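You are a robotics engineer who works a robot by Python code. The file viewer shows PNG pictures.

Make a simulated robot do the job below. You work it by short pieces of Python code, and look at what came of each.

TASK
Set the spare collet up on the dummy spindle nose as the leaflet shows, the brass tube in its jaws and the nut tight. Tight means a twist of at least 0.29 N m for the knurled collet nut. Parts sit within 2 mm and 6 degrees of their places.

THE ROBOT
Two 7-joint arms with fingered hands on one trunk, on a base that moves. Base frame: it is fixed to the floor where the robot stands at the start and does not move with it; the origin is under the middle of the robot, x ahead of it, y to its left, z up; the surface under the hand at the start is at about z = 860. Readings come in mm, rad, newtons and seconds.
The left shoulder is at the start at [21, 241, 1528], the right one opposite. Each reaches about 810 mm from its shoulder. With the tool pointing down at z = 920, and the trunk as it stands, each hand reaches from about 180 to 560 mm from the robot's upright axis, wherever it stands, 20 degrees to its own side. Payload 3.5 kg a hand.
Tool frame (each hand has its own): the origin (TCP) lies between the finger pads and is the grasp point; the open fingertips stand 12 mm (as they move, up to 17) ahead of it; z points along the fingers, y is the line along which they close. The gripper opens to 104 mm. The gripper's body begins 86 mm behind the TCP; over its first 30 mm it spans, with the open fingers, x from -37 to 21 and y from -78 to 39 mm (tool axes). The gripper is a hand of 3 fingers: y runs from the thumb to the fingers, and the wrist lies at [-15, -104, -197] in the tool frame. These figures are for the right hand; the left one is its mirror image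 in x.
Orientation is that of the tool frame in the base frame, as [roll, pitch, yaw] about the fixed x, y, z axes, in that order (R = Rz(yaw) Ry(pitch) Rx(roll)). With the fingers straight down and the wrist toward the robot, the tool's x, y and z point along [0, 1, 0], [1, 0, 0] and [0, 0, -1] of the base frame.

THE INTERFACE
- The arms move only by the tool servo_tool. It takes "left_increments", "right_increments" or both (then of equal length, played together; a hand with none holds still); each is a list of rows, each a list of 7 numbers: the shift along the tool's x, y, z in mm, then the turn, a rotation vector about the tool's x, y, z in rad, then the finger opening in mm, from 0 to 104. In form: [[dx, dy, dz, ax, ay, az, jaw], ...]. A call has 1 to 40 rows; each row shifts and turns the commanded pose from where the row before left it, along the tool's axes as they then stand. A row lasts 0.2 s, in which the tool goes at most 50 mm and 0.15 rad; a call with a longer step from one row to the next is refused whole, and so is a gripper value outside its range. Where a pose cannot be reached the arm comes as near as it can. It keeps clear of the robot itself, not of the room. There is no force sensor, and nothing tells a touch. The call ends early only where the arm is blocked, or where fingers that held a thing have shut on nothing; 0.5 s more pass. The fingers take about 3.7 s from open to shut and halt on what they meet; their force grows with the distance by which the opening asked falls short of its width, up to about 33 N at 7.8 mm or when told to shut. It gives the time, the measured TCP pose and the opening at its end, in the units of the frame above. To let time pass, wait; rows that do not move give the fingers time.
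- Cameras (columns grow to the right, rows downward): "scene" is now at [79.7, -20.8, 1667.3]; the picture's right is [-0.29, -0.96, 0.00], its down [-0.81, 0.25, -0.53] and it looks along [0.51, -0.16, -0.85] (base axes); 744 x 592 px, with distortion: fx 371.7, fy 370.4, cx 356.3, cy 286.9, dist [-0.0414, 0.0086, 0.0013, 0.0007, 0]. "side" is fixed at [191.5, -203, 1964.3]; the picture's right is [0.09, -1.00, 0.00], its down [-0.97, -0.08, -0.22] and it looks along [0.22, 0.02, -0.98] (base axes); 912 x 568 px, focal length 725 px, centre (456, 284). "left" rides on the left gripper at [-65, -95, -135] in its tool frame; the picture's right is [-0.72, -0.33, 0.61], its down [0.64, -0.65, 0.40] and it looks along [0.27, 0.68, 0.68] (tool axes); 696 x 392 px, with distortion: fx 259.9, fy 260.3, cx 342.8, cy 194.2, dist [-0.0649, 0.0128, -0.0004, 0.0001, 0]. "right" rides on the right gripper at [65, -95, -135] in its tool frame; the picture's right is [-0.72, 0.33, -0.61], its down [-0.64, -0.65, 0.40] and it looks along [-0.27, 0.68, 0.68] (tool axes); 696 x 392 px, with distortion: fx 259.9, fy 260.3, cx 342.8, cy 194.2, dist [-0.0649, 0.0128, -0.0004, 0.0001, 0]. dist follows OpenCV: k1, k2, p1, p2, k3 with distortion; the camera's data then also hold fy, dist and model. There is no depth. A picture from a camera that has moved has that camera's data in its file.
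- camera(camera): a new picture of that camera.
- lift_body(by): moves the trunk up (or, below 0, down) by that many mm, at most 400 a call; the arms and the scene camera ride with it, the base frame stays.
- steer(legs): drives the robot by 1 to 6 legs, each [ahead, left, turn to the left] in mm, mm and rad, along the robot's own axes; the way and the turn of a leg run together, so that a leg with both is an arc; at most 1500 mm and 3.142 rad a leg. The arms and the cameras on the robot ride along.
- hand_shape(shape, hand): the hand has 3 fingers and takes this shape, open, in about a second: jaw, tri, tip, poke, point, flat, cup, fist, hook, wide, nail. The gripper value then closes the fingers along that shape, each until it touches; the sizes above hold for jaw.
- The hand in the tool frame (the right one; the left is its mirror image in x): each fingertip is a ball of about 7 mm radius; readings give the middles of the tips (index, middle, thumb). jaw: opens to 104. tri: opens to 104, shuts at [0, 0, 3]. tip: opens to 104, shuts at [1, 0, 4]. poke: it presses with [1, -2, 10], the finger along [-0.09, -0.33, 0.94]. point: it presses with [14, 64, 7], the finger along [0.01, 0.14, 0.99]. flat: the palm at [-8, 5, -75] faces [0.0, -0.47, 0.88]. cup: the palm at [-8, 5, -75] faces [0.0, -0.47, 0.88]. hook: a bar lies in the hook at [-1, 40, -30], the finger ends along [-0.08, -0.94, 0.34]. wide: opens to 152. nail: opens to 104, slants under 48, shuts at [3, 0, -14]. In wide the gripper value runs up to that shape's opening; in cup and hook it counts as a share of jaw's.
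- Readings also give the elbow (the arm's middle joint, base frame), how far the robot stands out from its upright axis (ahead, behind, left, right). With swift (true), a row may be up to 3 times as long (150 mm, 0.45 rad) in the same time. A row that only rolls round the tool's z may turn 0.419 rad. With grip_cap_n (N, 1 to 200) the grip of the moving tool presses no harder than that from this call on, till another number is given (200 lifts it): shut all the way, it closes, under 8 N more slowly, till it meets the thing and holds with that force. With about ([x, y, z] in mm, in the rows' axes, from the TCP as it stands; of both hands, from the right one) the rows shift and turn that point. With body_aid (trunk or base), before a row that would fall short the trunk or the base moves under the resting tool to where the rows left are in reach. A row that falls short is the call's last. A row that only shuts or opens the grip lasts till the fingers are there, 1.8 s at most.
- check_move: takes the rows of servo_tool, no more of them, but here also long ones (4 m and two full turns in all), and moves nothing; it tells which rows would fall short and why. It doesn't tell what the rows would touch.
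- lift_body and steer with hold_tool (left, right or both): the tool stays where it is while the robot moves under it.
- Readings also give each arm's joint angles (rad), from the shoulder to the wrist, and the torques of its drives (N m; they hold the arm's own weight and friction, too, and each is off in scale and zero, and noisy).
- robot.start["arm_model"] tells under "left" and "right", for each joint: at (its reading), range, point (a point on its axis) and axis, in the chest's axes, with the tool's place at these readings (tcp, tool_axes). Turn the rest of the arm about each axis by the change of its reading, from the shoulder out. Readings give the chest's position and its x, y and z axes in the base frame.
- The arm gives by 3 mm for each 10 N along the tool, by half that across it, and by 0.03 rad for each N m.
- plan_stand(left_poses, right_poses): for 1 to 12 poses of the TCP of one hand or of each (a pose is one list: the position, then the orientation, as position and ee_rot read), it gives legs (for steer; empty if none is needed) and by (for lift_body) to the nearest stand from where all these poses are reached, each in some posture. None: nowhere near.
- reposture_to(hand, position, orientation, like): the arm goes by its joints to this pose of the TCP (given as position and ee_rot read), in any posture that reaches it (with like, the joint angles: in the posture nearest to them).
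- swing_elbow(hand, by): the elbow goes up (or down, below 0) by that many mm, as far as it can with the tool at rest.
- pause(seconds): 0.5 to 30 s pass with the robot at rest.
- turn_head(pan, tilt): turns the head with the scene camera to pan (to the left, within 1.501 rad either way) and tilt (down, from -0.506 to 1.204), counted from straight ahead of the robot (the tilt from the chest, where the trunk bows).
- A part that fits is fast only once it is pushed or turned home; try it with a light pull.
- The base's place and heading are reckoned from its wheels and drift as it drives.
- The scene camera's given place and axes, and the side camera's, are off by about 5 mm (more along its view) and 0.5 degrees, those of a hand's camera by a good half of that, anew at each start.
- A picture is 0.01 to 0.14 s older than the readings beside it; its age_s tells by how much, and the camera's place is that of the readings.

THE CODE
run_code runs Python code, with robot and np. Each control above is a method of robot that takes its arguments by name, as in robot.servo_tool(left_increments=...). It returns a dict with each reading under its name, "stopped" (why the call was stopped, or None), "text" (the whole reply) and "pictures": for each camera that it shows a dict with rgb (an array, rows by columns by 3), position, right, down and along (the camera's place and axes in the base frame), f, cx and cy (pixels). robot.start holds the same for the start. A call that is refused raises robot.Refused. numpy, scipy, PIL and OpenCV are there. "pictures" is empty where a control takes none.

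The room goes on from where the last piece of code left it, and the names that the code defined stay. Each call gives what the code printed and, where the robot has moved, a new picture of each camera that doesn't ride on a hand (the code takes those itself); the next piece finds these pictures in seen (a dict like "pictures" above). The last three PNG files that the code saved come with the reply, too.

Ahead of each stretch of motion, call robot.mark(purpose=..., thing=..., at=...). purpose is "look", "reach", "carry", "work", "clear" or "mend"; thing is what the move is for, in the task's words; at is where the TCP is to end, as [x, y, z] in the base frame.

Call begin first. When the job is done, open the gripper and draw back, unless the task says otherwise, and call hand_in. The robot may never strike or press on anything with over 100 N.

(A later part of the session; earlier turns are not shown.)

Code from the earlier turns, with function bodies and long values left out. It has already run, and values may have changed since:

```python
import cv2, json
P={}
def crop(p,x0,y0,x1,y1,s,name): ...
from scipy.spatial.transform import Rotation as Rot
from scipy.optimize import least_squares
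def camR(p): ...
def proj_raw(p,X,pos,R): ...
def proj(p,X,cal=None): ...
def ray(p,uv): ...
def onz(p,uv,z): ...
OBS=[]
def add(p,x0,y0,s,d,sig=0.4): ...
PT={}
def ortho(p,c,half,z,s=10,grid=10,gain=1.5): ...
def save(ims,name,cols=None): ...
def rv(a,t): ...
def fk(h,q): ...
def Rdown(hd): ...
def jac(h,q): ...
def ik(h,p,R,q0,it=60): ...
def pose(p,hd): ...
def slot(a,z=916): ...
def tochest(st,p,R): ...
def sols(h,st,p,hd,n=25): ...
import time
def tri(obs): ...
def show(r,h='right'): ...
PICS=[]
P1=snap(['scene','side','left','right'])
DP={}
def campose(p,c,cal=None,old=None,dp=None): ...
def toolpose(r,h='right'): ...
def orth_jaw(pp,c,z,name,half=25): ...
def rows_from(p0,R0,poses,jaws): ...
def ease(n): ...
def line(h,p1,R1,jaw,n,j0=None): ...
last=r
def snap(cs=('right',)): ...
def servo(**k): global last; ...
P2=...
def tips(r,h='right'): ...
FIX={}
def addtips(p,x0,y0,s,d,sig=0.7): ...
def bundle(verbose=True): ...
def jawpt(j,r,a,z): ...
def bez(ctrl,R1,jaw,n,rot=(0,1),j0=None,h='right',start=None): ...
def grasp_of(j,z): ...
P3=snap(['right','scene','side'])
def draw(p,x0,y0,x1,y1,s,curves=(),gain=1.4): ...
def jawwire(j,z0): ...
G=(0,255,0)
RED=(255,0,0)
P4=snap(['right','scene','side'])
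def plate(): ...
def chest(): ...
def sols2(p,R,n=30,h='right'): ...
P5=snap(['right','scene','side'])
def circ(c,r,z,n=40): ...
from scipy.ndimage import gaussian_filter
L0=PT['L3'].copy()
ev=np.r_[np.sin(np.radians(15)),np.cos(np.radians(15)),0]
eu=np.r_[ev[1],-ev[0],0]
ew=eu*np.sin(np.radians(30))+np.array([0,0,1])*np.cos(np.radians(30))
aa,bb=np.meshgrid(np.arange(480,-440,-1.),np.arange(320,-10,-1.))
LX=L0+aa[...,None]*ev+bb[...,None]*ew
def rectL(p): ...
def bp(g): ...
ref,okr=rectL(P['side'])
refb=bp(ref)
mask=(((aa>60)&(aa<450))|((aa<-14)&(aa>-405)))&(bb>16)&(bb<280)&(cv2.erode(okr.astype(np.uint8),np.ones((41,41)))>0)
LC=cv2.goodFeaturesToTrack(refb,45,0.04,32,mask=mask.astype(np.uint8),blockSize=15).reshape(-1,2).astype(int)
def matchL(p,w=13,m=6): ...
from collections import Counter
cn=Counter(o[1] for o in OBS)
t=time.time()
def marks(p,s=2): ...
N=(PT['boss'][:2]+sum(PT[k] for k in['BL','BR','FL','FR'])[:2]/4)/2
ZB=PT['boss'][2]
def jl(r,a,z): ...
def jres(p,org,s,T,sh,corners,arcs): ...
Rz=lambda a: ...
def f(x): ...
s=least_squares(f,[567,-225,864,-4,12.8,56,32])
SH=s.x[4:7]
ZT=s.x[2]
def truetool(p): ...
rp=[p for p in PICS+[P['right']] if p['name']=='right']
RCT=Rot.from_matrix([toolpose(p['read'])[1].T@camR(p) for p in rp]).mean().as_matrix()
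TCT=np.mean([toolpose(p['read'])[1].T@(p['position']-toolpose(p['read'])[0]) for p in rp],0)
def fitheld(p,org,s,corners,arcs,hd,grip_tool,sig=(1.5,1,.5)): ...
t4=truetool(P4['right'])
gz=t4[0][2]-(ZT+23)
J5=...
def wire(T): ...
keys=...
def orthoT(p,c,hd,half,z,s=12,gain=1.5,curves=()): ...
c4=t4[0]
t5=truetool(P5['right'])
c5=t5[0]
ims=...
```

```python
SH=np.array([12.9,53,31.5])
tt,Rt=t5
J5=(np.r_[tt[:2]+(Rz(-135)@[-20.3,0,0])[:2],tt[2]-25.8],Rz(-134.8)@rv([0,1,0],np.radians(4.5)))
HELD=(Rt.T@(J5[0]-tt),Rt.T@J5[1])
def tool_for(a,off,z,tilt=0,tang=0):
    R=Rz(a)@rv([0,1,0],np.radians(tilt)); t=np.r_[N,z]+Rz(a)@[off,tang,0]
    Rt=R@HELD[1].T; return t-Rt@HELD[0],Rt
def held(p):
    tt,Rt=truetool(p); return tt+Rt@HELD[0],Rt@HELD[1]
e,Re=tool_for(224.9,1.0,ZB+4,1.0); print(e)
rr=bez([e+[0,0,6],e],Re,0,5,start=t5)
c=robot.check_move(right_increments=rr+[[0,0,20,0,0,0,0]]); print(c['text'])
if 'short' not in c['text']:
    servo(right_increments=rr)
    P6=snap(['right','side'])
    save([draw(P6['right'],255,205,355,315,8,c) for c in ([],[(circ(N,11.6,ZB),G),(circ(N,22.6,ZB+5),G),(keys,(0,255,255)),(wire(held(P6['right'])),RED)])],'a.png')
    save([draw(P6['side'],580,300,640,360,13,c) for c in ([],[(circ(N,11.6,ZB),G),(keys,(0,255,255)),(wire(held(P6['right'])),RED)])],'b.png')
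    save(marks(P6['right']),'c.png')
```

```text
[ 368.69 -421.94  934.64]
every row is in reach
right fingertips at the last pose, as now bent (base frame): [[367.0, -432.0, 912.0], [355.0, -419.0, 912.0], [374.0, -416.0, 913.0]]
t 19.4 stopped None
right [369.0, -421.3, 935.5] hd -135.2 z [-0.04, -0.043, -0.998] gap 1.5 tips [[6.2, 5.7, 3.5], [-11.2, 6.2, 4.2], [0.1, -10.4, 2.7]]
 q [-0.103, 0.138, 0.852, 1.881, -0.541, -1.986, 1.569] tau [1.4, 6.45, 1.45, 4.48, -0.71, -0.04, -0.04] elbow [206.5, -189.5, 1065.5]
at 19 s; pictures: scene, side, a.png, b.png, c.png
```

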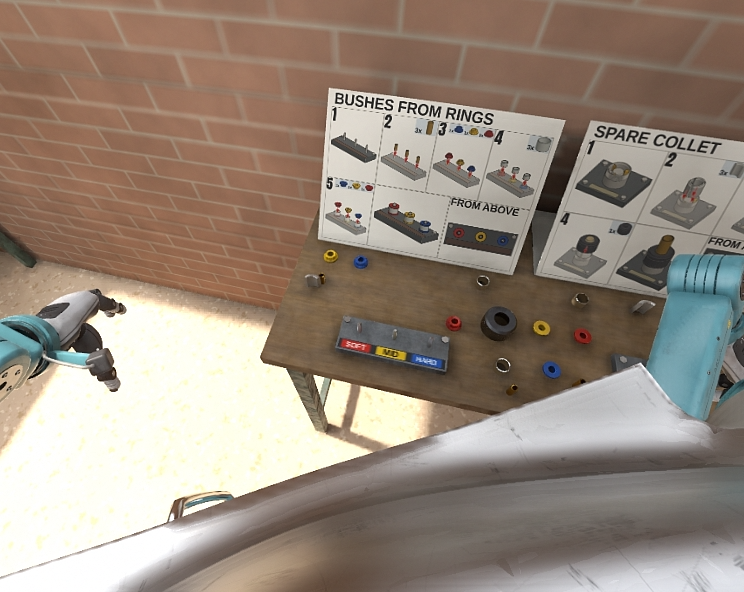

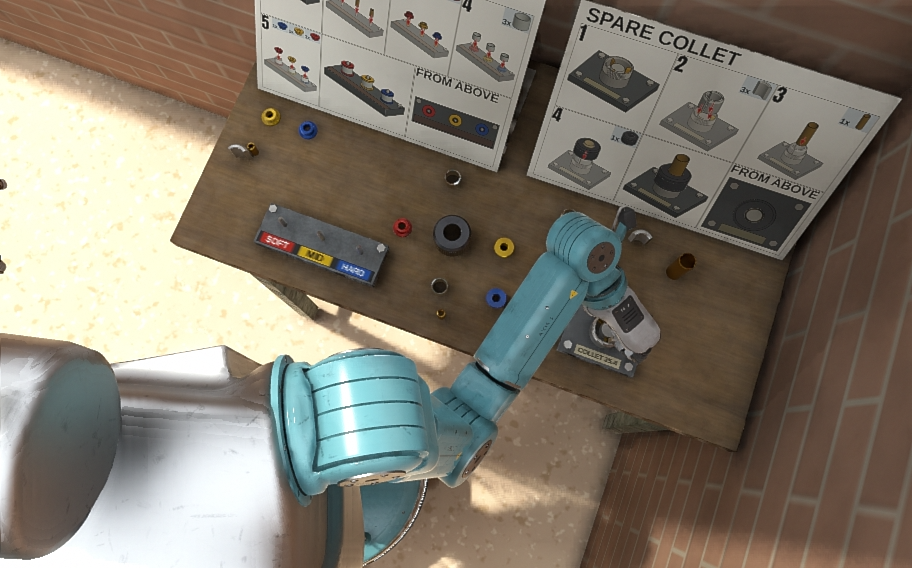

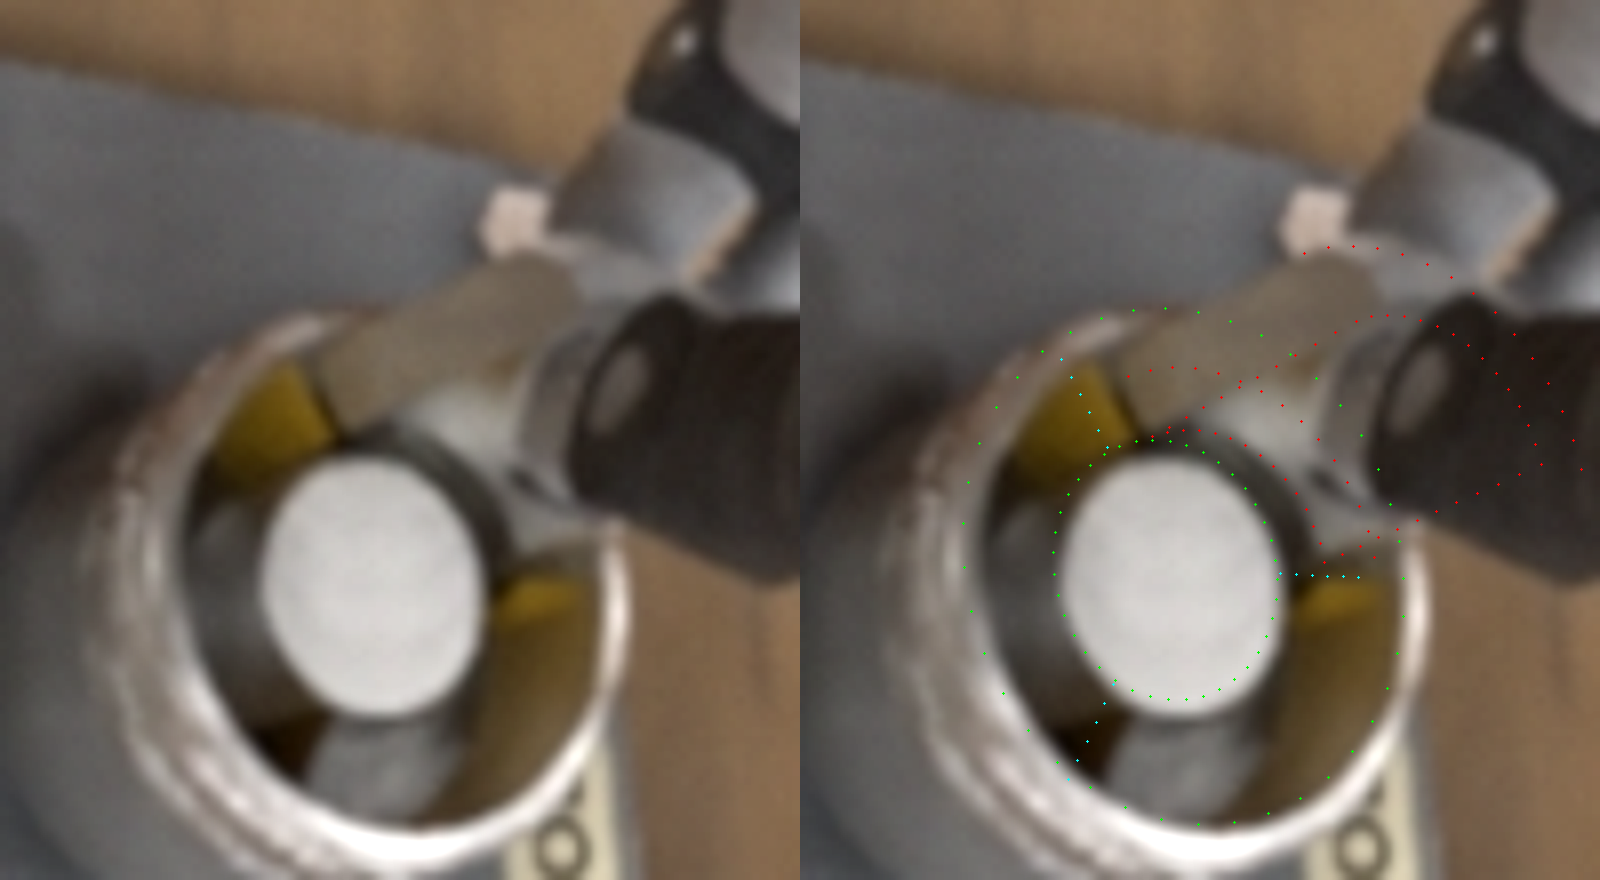

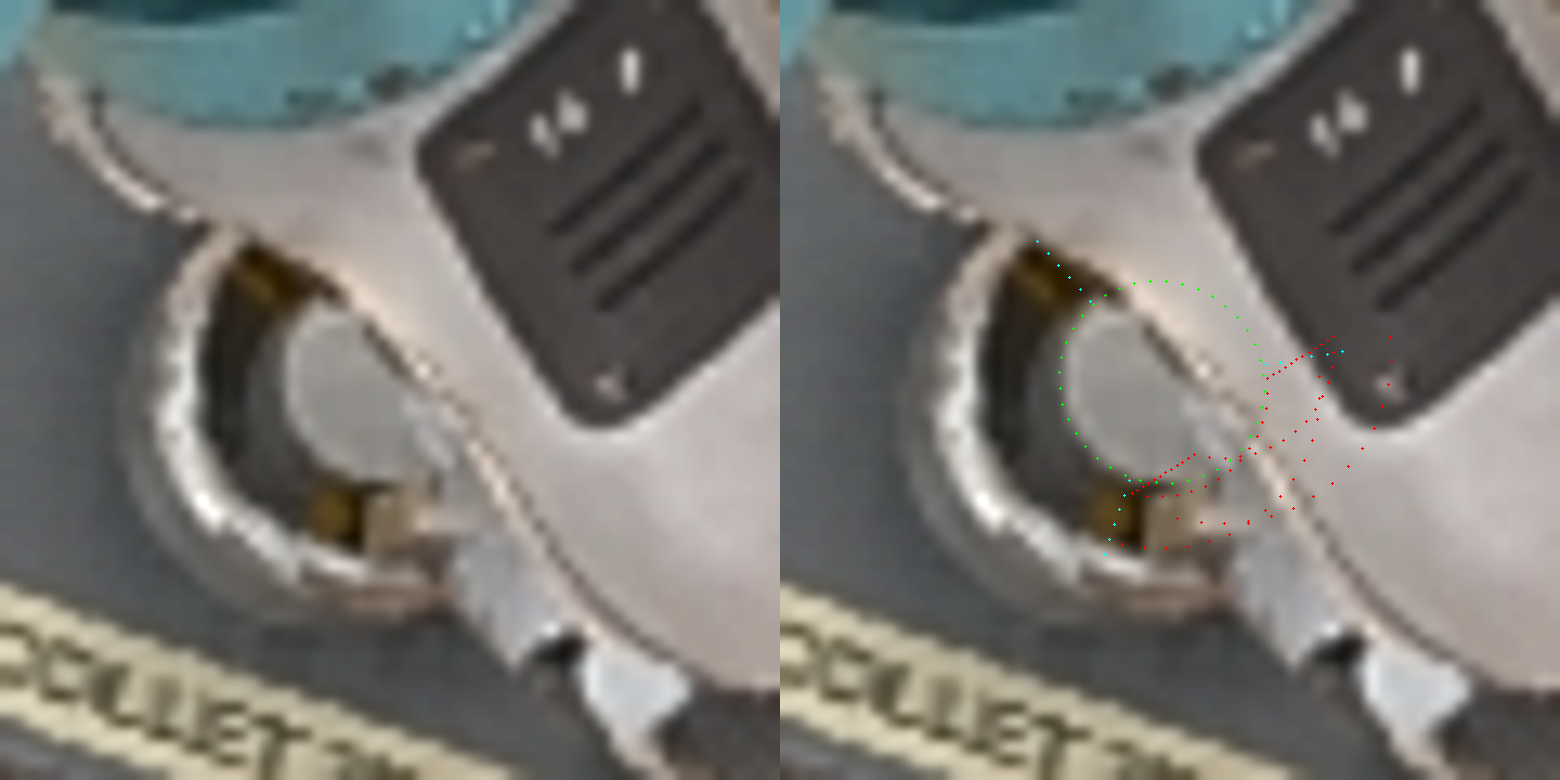

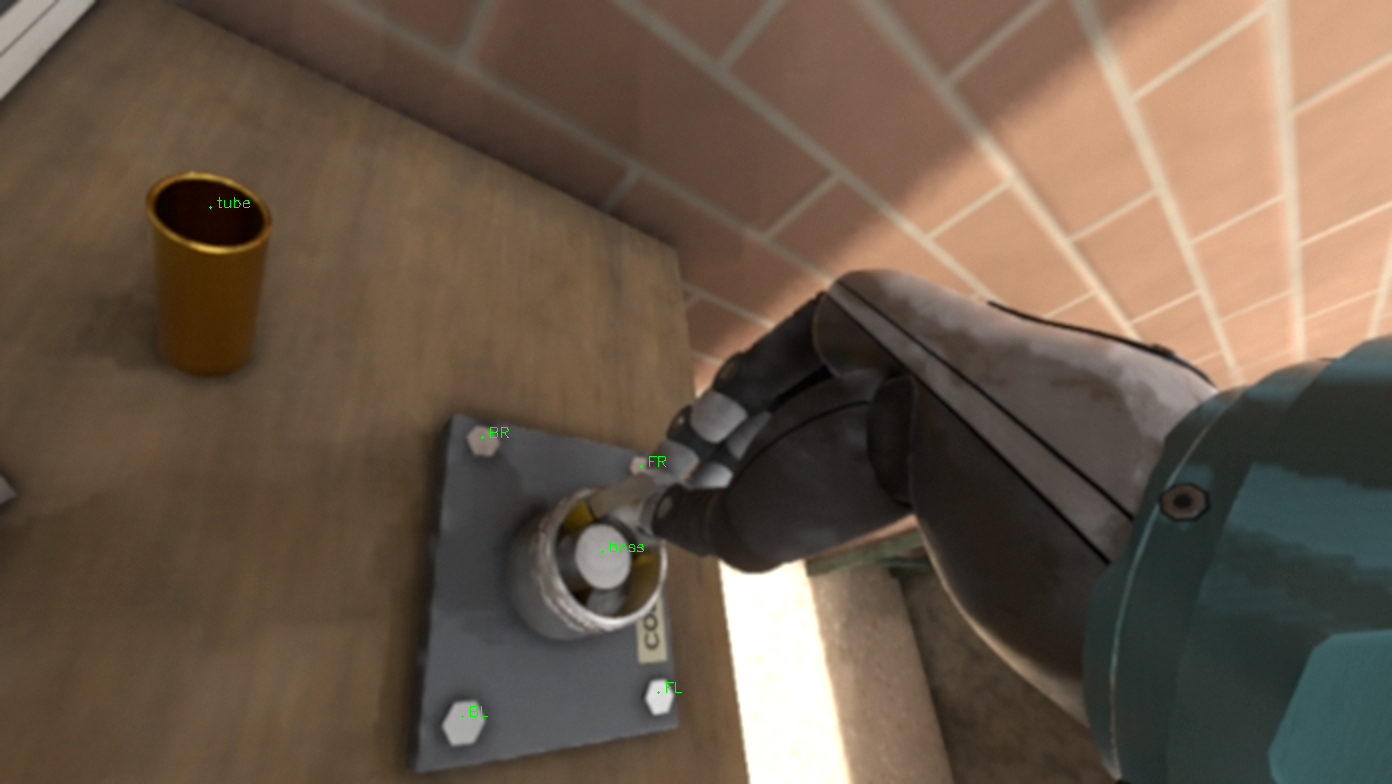

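```python
add(P6['right'],0,0,2,dict(BL=(464,723),FL=(659.5,697),BR=(483,441),tube=(208.5,212)),0.4)
add(P6['right'],255,205,8,dict(boss=(373,586)),0.3)
bundle(['boss','yel','tube','nut']); plate(); N=(PT['boss'][:2]+sum(PT[k] for k in['BL','BR','FL','FR'])[:2]/4)/2; ZB=PT['boss'][2]
print(DP[P6['right']['id']],truetool(P6['right'])[0])
J=held(P6['right']); print(J[0],Rz(225)[:2,:2].T@(J[0][:2]-N))
def keypts(z): return np.array([[*(N+r*np.array([np.cos(a),np.sin(a)])),z] for a in np.radians([44.9,164.9,284.9]) for r in np.linspace(12,21,8)])
save([orthoT(p,N,225,28,z,s=13,gain=1.4,curves=[(keypts(z),(0,255,255))]) for p in (P6['right'],P6['side']) for z in (ZB,J[0][2])],'a.png',2)
```

```text
rms 0.4806843701236113 worst [((2, 'red2'), np.float64(3.3)), ((-3, 'BR'), np.float64(2.6)), ((3, 'red'), np.float64(2.1)), ((3, 's1'), np.float64(1.9))] old [1.07 0.16] 0.3189064430043873
scene [-7.1   3.5  -1.46] [-0.05 -0.06  0.11] [1.36 1.79 1.52]
side [-0.24 -0.89  2.29] [ 0.04 -0.28 -0.41] [2.1  2.58 2.07]
left [-2.15  3.96 -3.52] [0.07 0.08 0.15] [1.22 1.28 1.13]
right [-1.21 -0.6  -4.4 ] [-0.28 -0.12  0.19] [0.63 0.51 0.73]
boss [ 382.73 -407.61  903.68] [0.46 0.4  1.01]
nut [ 511.36 -162.3   896.74] [0.58 0.43 1.28]
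tube [ 490.15 -512.54  929.59] [0.6  0.91 1.24]
yel [ 502.3  -244.27  873.92] [0.45 0.4  1.11]
plate [ 382.79 -407.62  879.46] 75.87677988707532 95.71091204963146 -15.132509768498196 -15.210903186714262
[-0.15 -0.55  0.29  0.   -0.    0.  ] [ 368.36 -420.49  934.8 ]
[ 381.63 -407.23  907.85] [ 0.53 -1.07]
at 19 s; pictures: a.png
```

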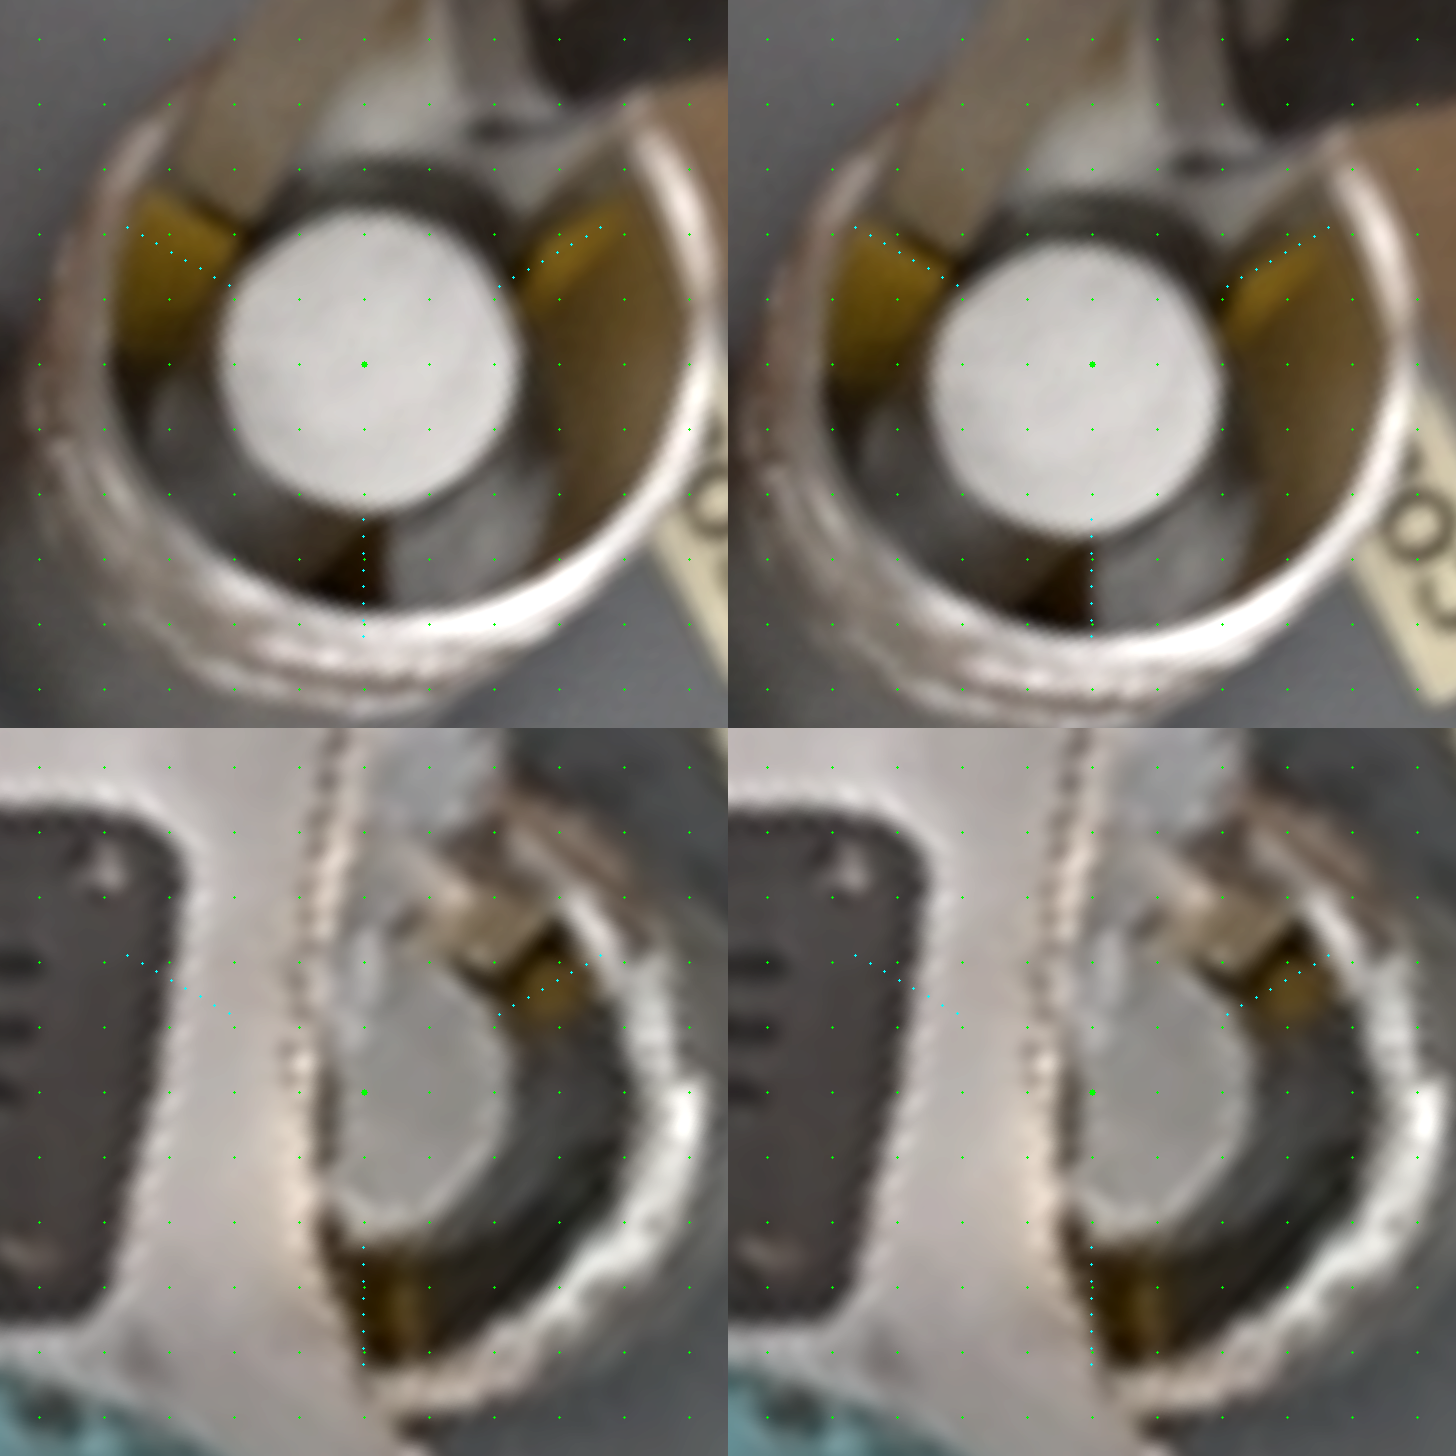

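```python
def shift(d,jaw,n,rotvec=(0,0,0)):
    p,R=toolpose(last); return line('right',p+np.array(d,float),Rot.from_rotvec(rotvec).as_matrix()@R,jaw,n)
servo(right_increments=shift(Rz(225)@[0.15,0,-15.5],0,6))
P7=snap(['right','side'])
save([draw(P7['right'],255,185,375,305,7),draw(P7['side'],580,300,640,360,14)],'a.png')
```

```text
t 20.8 stopped None
right [369.4, -421.8, 920.1] hd -135.2 z [-0.037, -0.043, -0.998] gap 1.7 tips [[6.2, 5.7, 3.5], [-11.2, 6.2, 4.2], [0.1, -10.4, 2.7]]
 q [-0.101, 0.124, 0.852, 1.838, -0.541, -1.937, 1.597] tau [-0.26, 5.55, 2.08, 4.35, -0.68, -0.34, -0.11] elbow [205.6, -184.4, 1067.6]
at 21 s; pictures: scene, side, a.png
```

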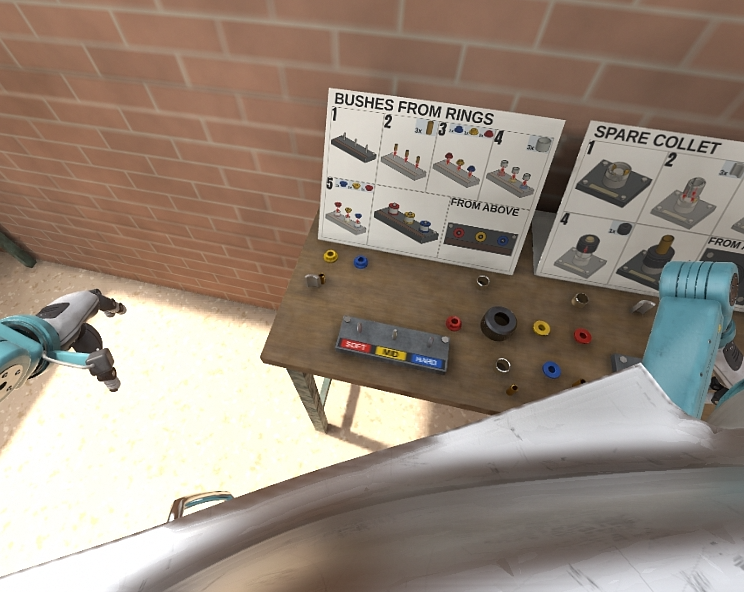

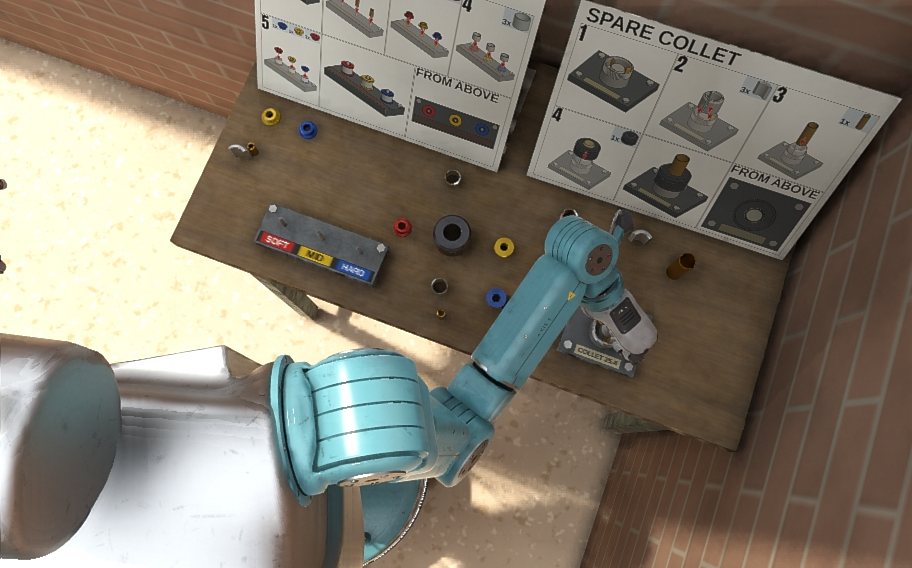

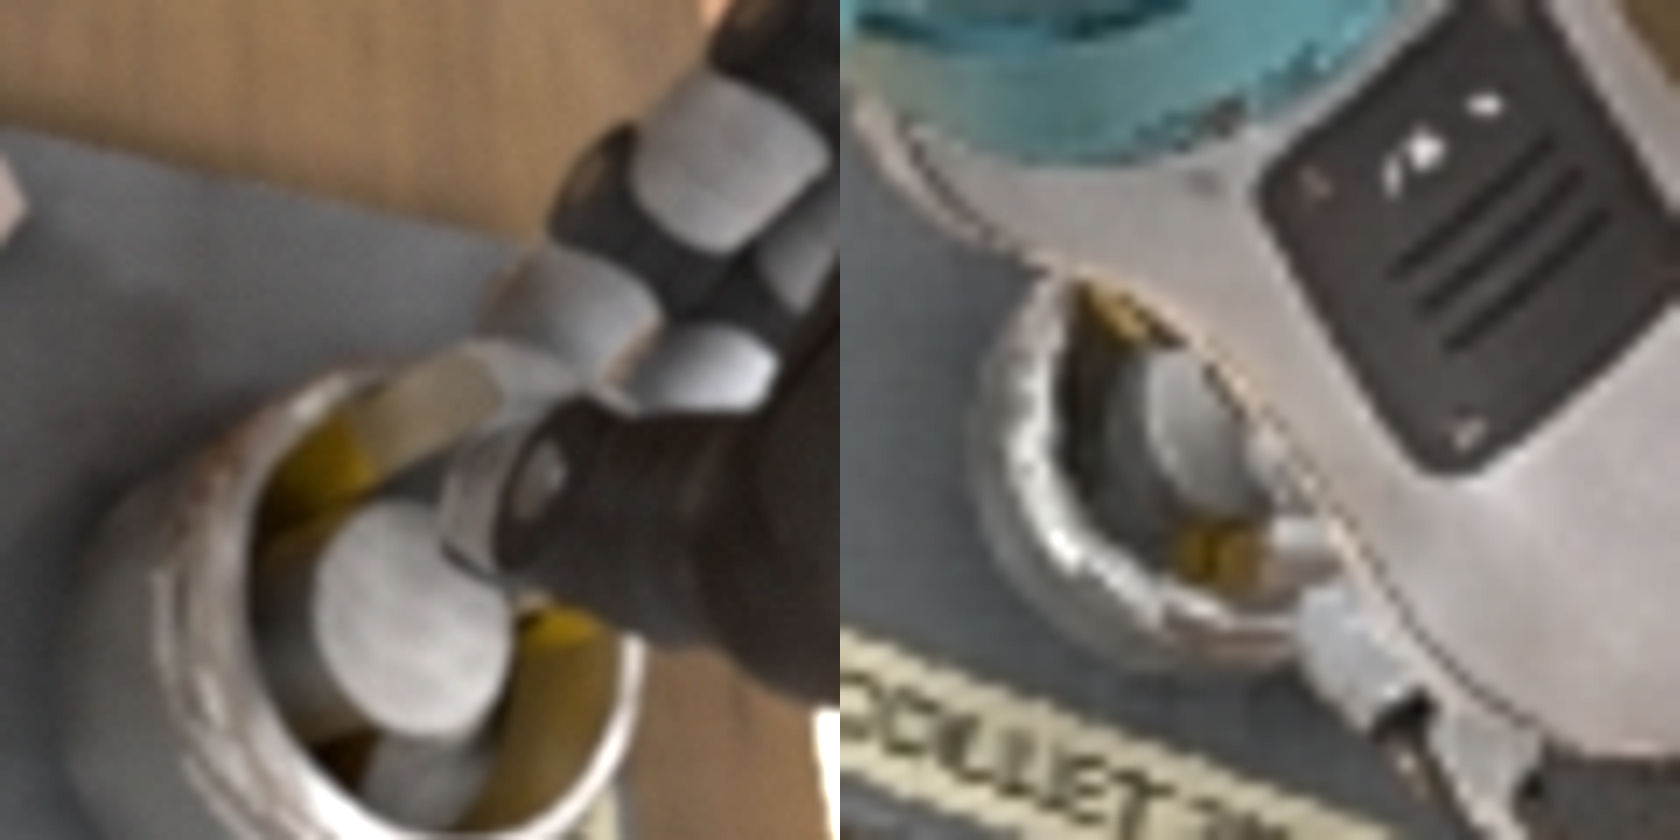

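```python
robot.mark(purpose='clear',thing='collet jaw',at=[369,-422,920])
servo(right_increments=[[0,0,0,0,0,0,15]])
P8=snap(['right','side'])
seat=lambda a,z=889.5:(np.r_[N,z],Rz(a))
save([draw(P8['right'],255,185,375,305,7,[(wire(seat(224.9)),RED)]),draw(P8['side'],580,300,640,360,14)],'a.png')
cB=onz(P['side'],(641,232),895)-Rz(-10)@[16,0,0]; print(cB)
save([orthoT(p,cB,-10,22,z,s=10,gain=1.4) for z in (895,864) for p in (P3['side'],P['left'],P1['scene'],P5['right'])],'b.png',4)
```

```text
t 22.1 stopped None
right [368.7, -420.9, 919.9] hd -135.2 z [-0.04, -0.043, -0.998] gap 16.8 tips [[6.3, 15.0, 3.5], [-11.4, 13.9, 3.8], [0.5, -15.8, 3.1]]
 q [-0.101, 0.122, 0.852, 1.838, -0.541, -1.937, 1.597] tau [1.61, 6.75, 1.33, 5.06, -0.58, 0.01, -0.04] elbow [204.8, -184.2, 1068.1]
[ 523.08 -448.47  895.  ]
at 22 s; pictures: scene, side, a.png, b.png
```

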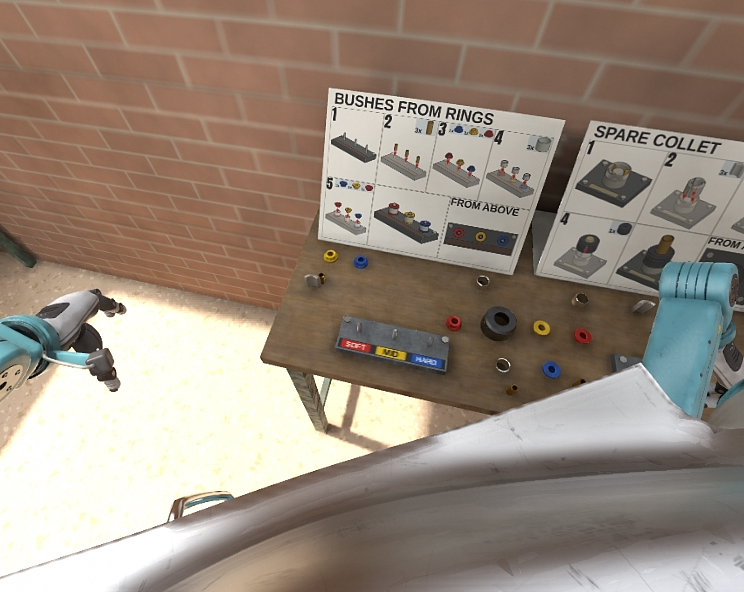

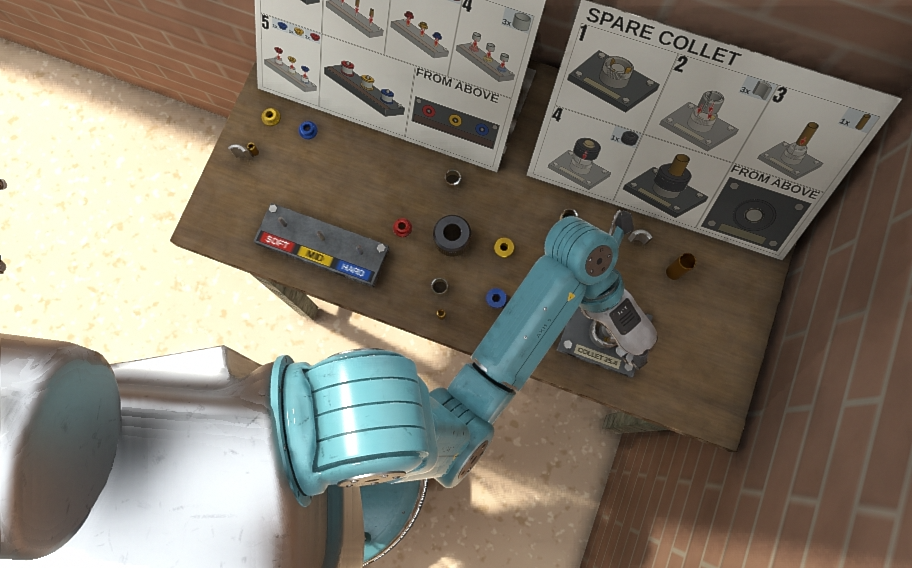

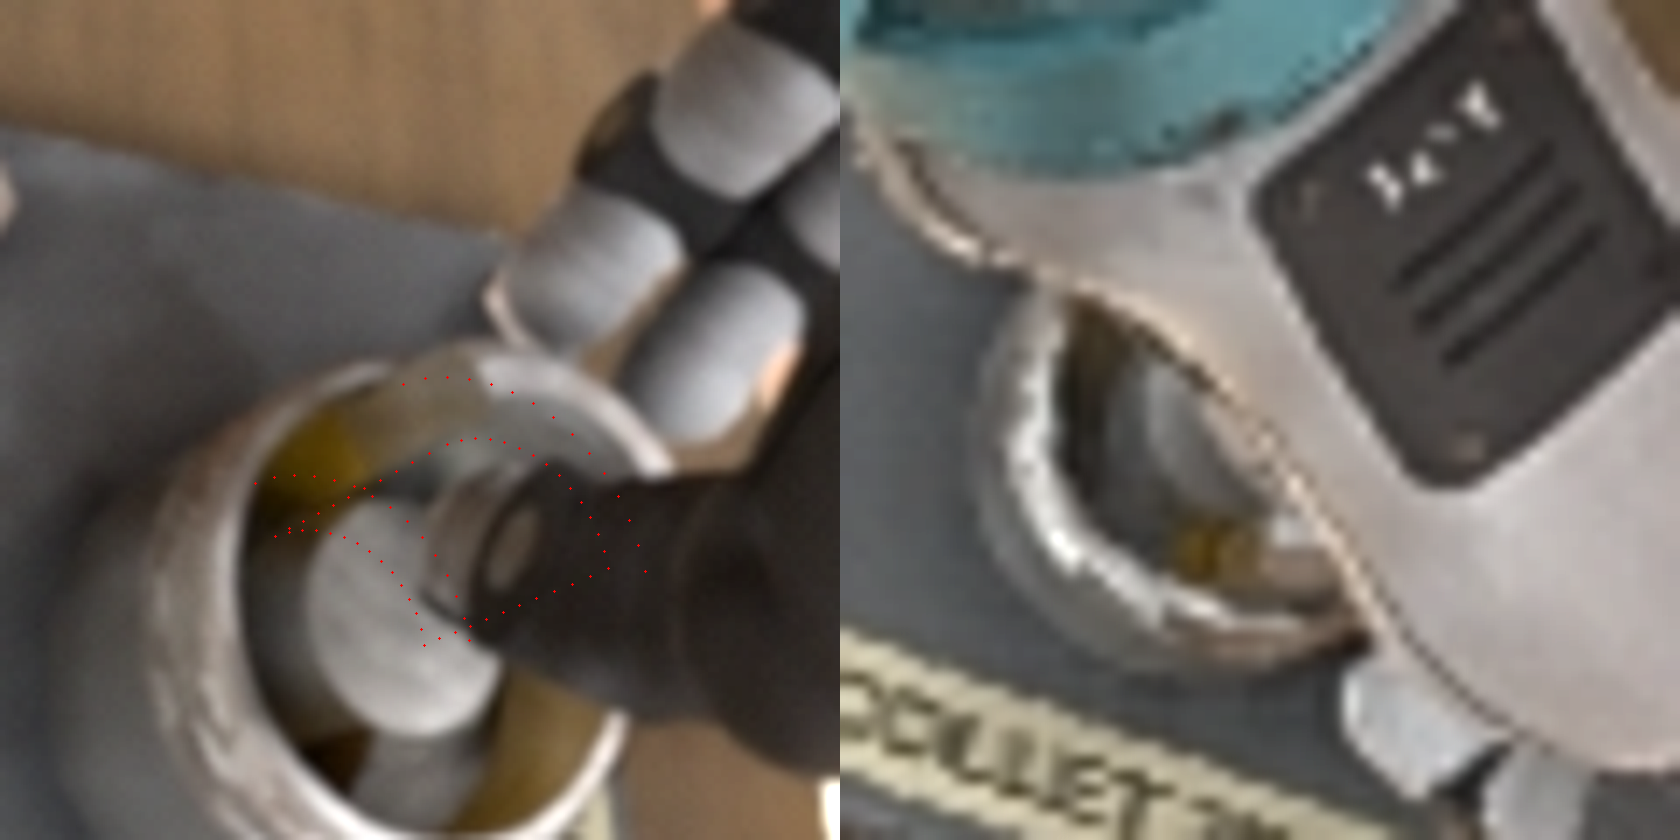

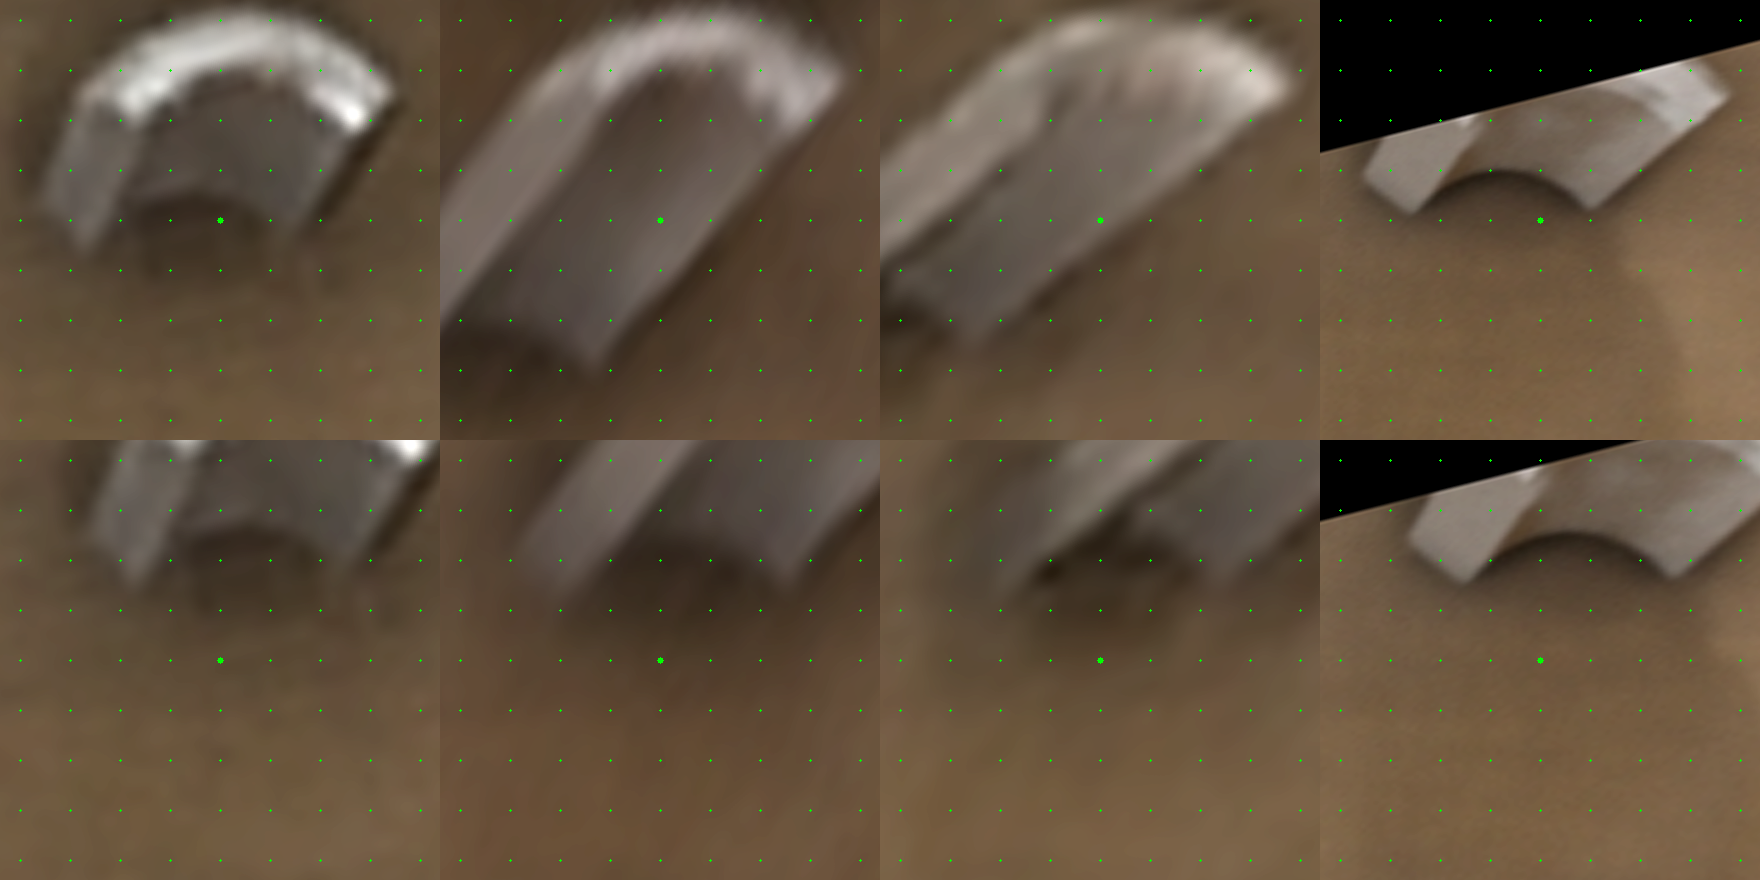

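```python
JB=(522.8,-451.1,-8)
def grasp_of(j,z):
    R=Rdown(j[2]); return np.r_[j[0],j[1],z]+R@[0.3,16.2,0]
p0=np.array([368.7,-421,919.6]); e=grasp_of(JB,918)
rr=bez([p0+[0,0,40],p0+[0,0,60],p0+[0,0,70],e+[0,0,70],e+[0,0,30],e],Rdown(JB[2]),15,25,rot=(.11,.97),start=(p0,toolpose(last)[1]))
for r_ in rr[8:]: r_[6]=22
print(np.linalg.norm(np.array(rr)[:,3:6],axis=1).max(),np.array(rr)[:7])
c=robot.check_move(right_increments=rr); print(c['text'])
if 'short' not in c['text']:
    robot.mark(purpose='reach',thing='collet jaw',at=grasp_of(JB,891).tolist())
    servo(right_increments=rr); print(e)
    P9=snap(['right','side','scene'])
    save(marks(P9['right']),'a.png')
    save([orthoT(P9['right'],JB,JB[2],24,z,s=12,gain=1.4) for z in (895.5,864)],'b.png'); print(truetool(P9['right'])[0])
```

```text
0.14448036832178618 [[ 0.01  0.21 -3.6   0.    0.    0.   15.  ]
 [ 0.01  0.29 -4.93  0.    0.    0.   15.  ]
 [ 0.05  0.34 -6.23  0.    0.    0.   15.  ]
 [ 0.2   0.31 -7.49  0.    0.    0.   15.  ]
 [ 0.78 -0.02 -8.64  0.    0.   -0.04 15.  ]
 [ 2.58 -1.07 -9.32  0.    0.   -0.1  15.  ]
 [ 6.27 -2.63 -8.21  0.    0.   -0.11 15.  ]]
every row is in reach
right fingertips at the last pose, as now bent (base frame): [[554.0, -450.0, 915.0], [551.0, -467.0, 915.0], [523.0, -452.0, 916.0]]
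t 27.4 stopped None
right [539.3, -454.3, 918.1] hd -8.0 z [-0.002, 0.002, -1.0] gap 21.8 tips [[5.8, 18.0, 3.5], [-11.3, 18.0, 4.4], [-0.4, -19.6, 2.8]]
 q [-0.504, 0.724, 0.668, 1.468, 1.011, -0.819, -0.215] tau [0.27, 9.96, 5.42, 3.57, 0.06, 0.6, -0.03] elbow [176.1, -350.8, 1165.2]
[ 538.88 -453.06  918.  ]
[ 539.38 -454.34  917.58]
at 27 s; pictures: scene, side, a.png, b.png
```

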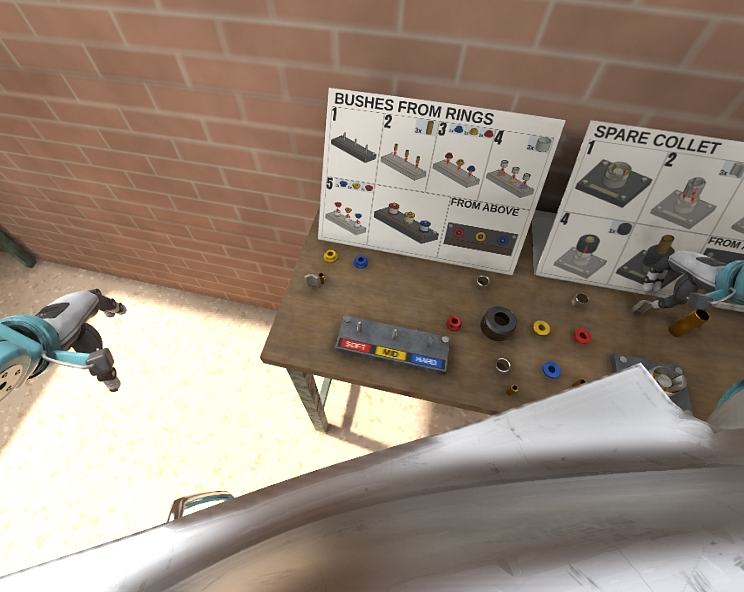

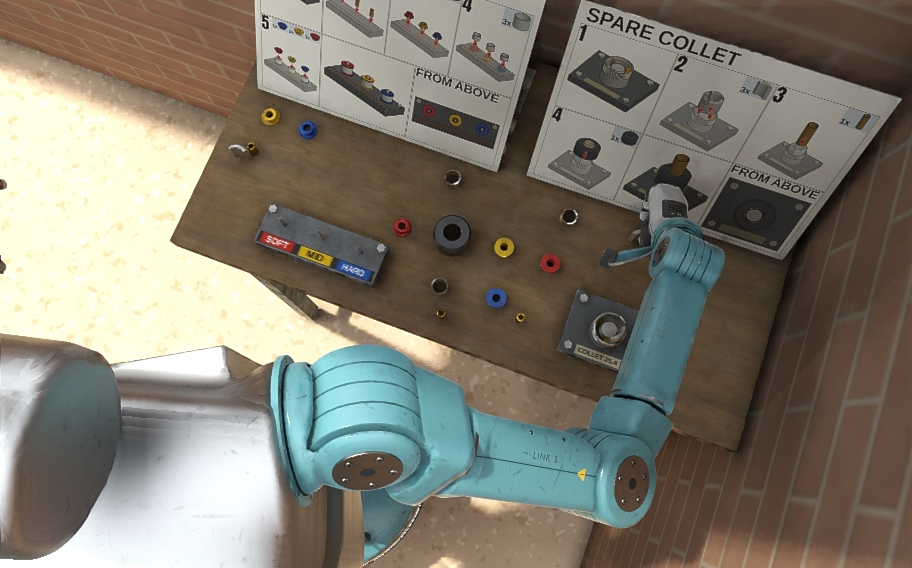

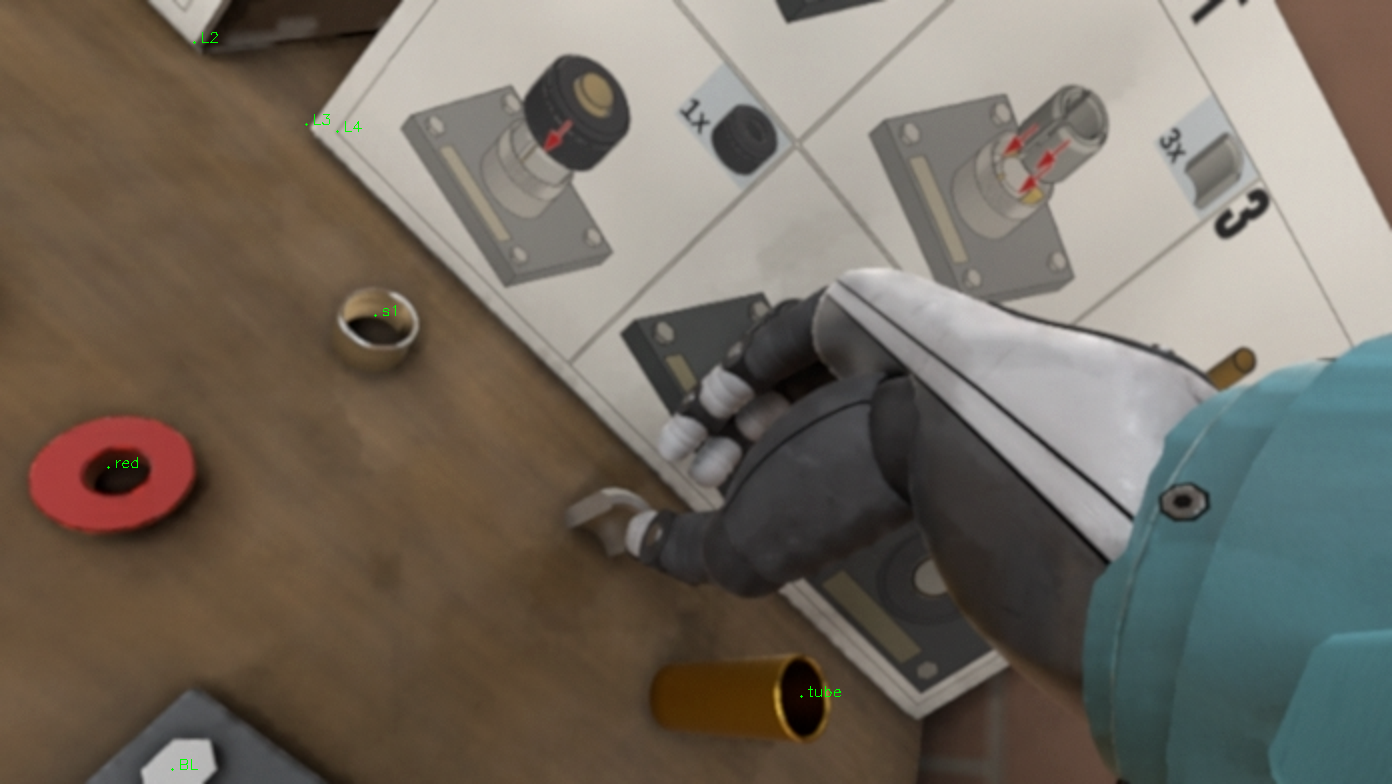

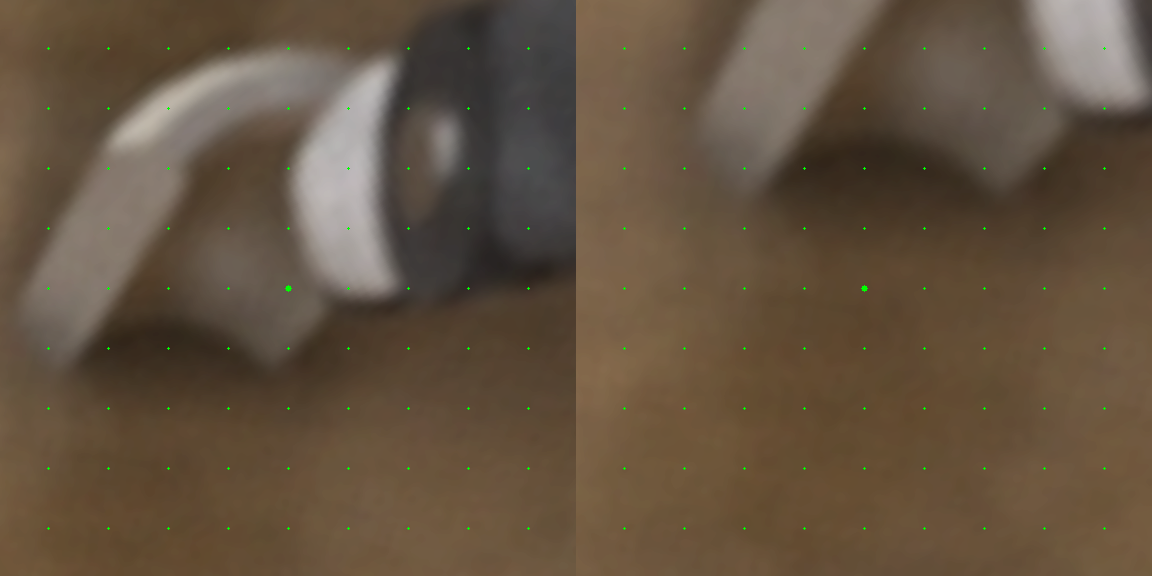

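```python
add(P9['right'],0,0,2,dict(s1=(378,318),red=(116,471),tube=(802,697.5),L4=(338,132),L3=(310,127)),0.6)
print(matchL(P9['right']))
bundle(['boss','yel','tube','nut','L3']); plate(); N=(PT['boss'][:2]+sum(PT[k] for k in['BL','BR','FL','FR'])[:2]/4)/2; ZB=PT['boss'][2]
print(truetool(P9['right'])[0])
save([orthoT(P9['right'],JB,JB[2],24,z,s=12,gain=1.4) for z in (895.5,864)],'b.png')
save([orthoT(p,N,225,28,z,s=10,gain=1.3,curves=[(circ(N,19.6,z,60),RED)]) for p in (P9['side'],P9['scene']) for z in (908,921,924)],'a.png',3)
save([draw(P9['right'],195,15,325,150,6),draw(P['side'],755,115,830,182,12)],'c.png')
```

```text
4
rms 0.4848601299163465 worst [((2, 'red2'), np.float64(3.5)), ((-3, 'BR'), np.float64(2.7)), ((3, 'red'), np.float64(2.2)), ((3, 's1'), np.float64(2.0))] old [ 0.59 -0.44] 0.31572818843999206
scene [-7.3   3.57 -2.73] [-0.04 -0.11  0.1 ] [1.25 1.7  1.38]
side [ 0.11 -0.2   0.47] [ 0.07 -0.31 -0.43] [2.05 2.52 1.8 ]
left [-2.72  4.28 -3.57] [0.05 0.06 0.14] [1.21 1.24 1.08]
right [-1.22 -0.71 -4.5 ] [-0.24 -0.16  0.21] [0.6  0.49 0.68]
L3 [ 627.24 -270.7   865.31] [0.67 0.51 1.06]
boss [ 382.61 -407.95  903.23] [0.4  0.36 0.95]
nut [ 511.46 -162.15  896.24] [0.54 0.42 1.23]
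tube [ 490.35 -513.17  929.15] [0.48 0.8  1.14]
yel [ 502.5  -244.32  873.01] [0.42 0.39 0.99]
plate [ 382.68 -407.96  878.95] 76.03513699598574 95.91562706028552 -15.109281413667448 -15.195264307606095
[ 539.31 -453.94  918.07]
at 27 s; pictures: b.png, a.png, c.png
```

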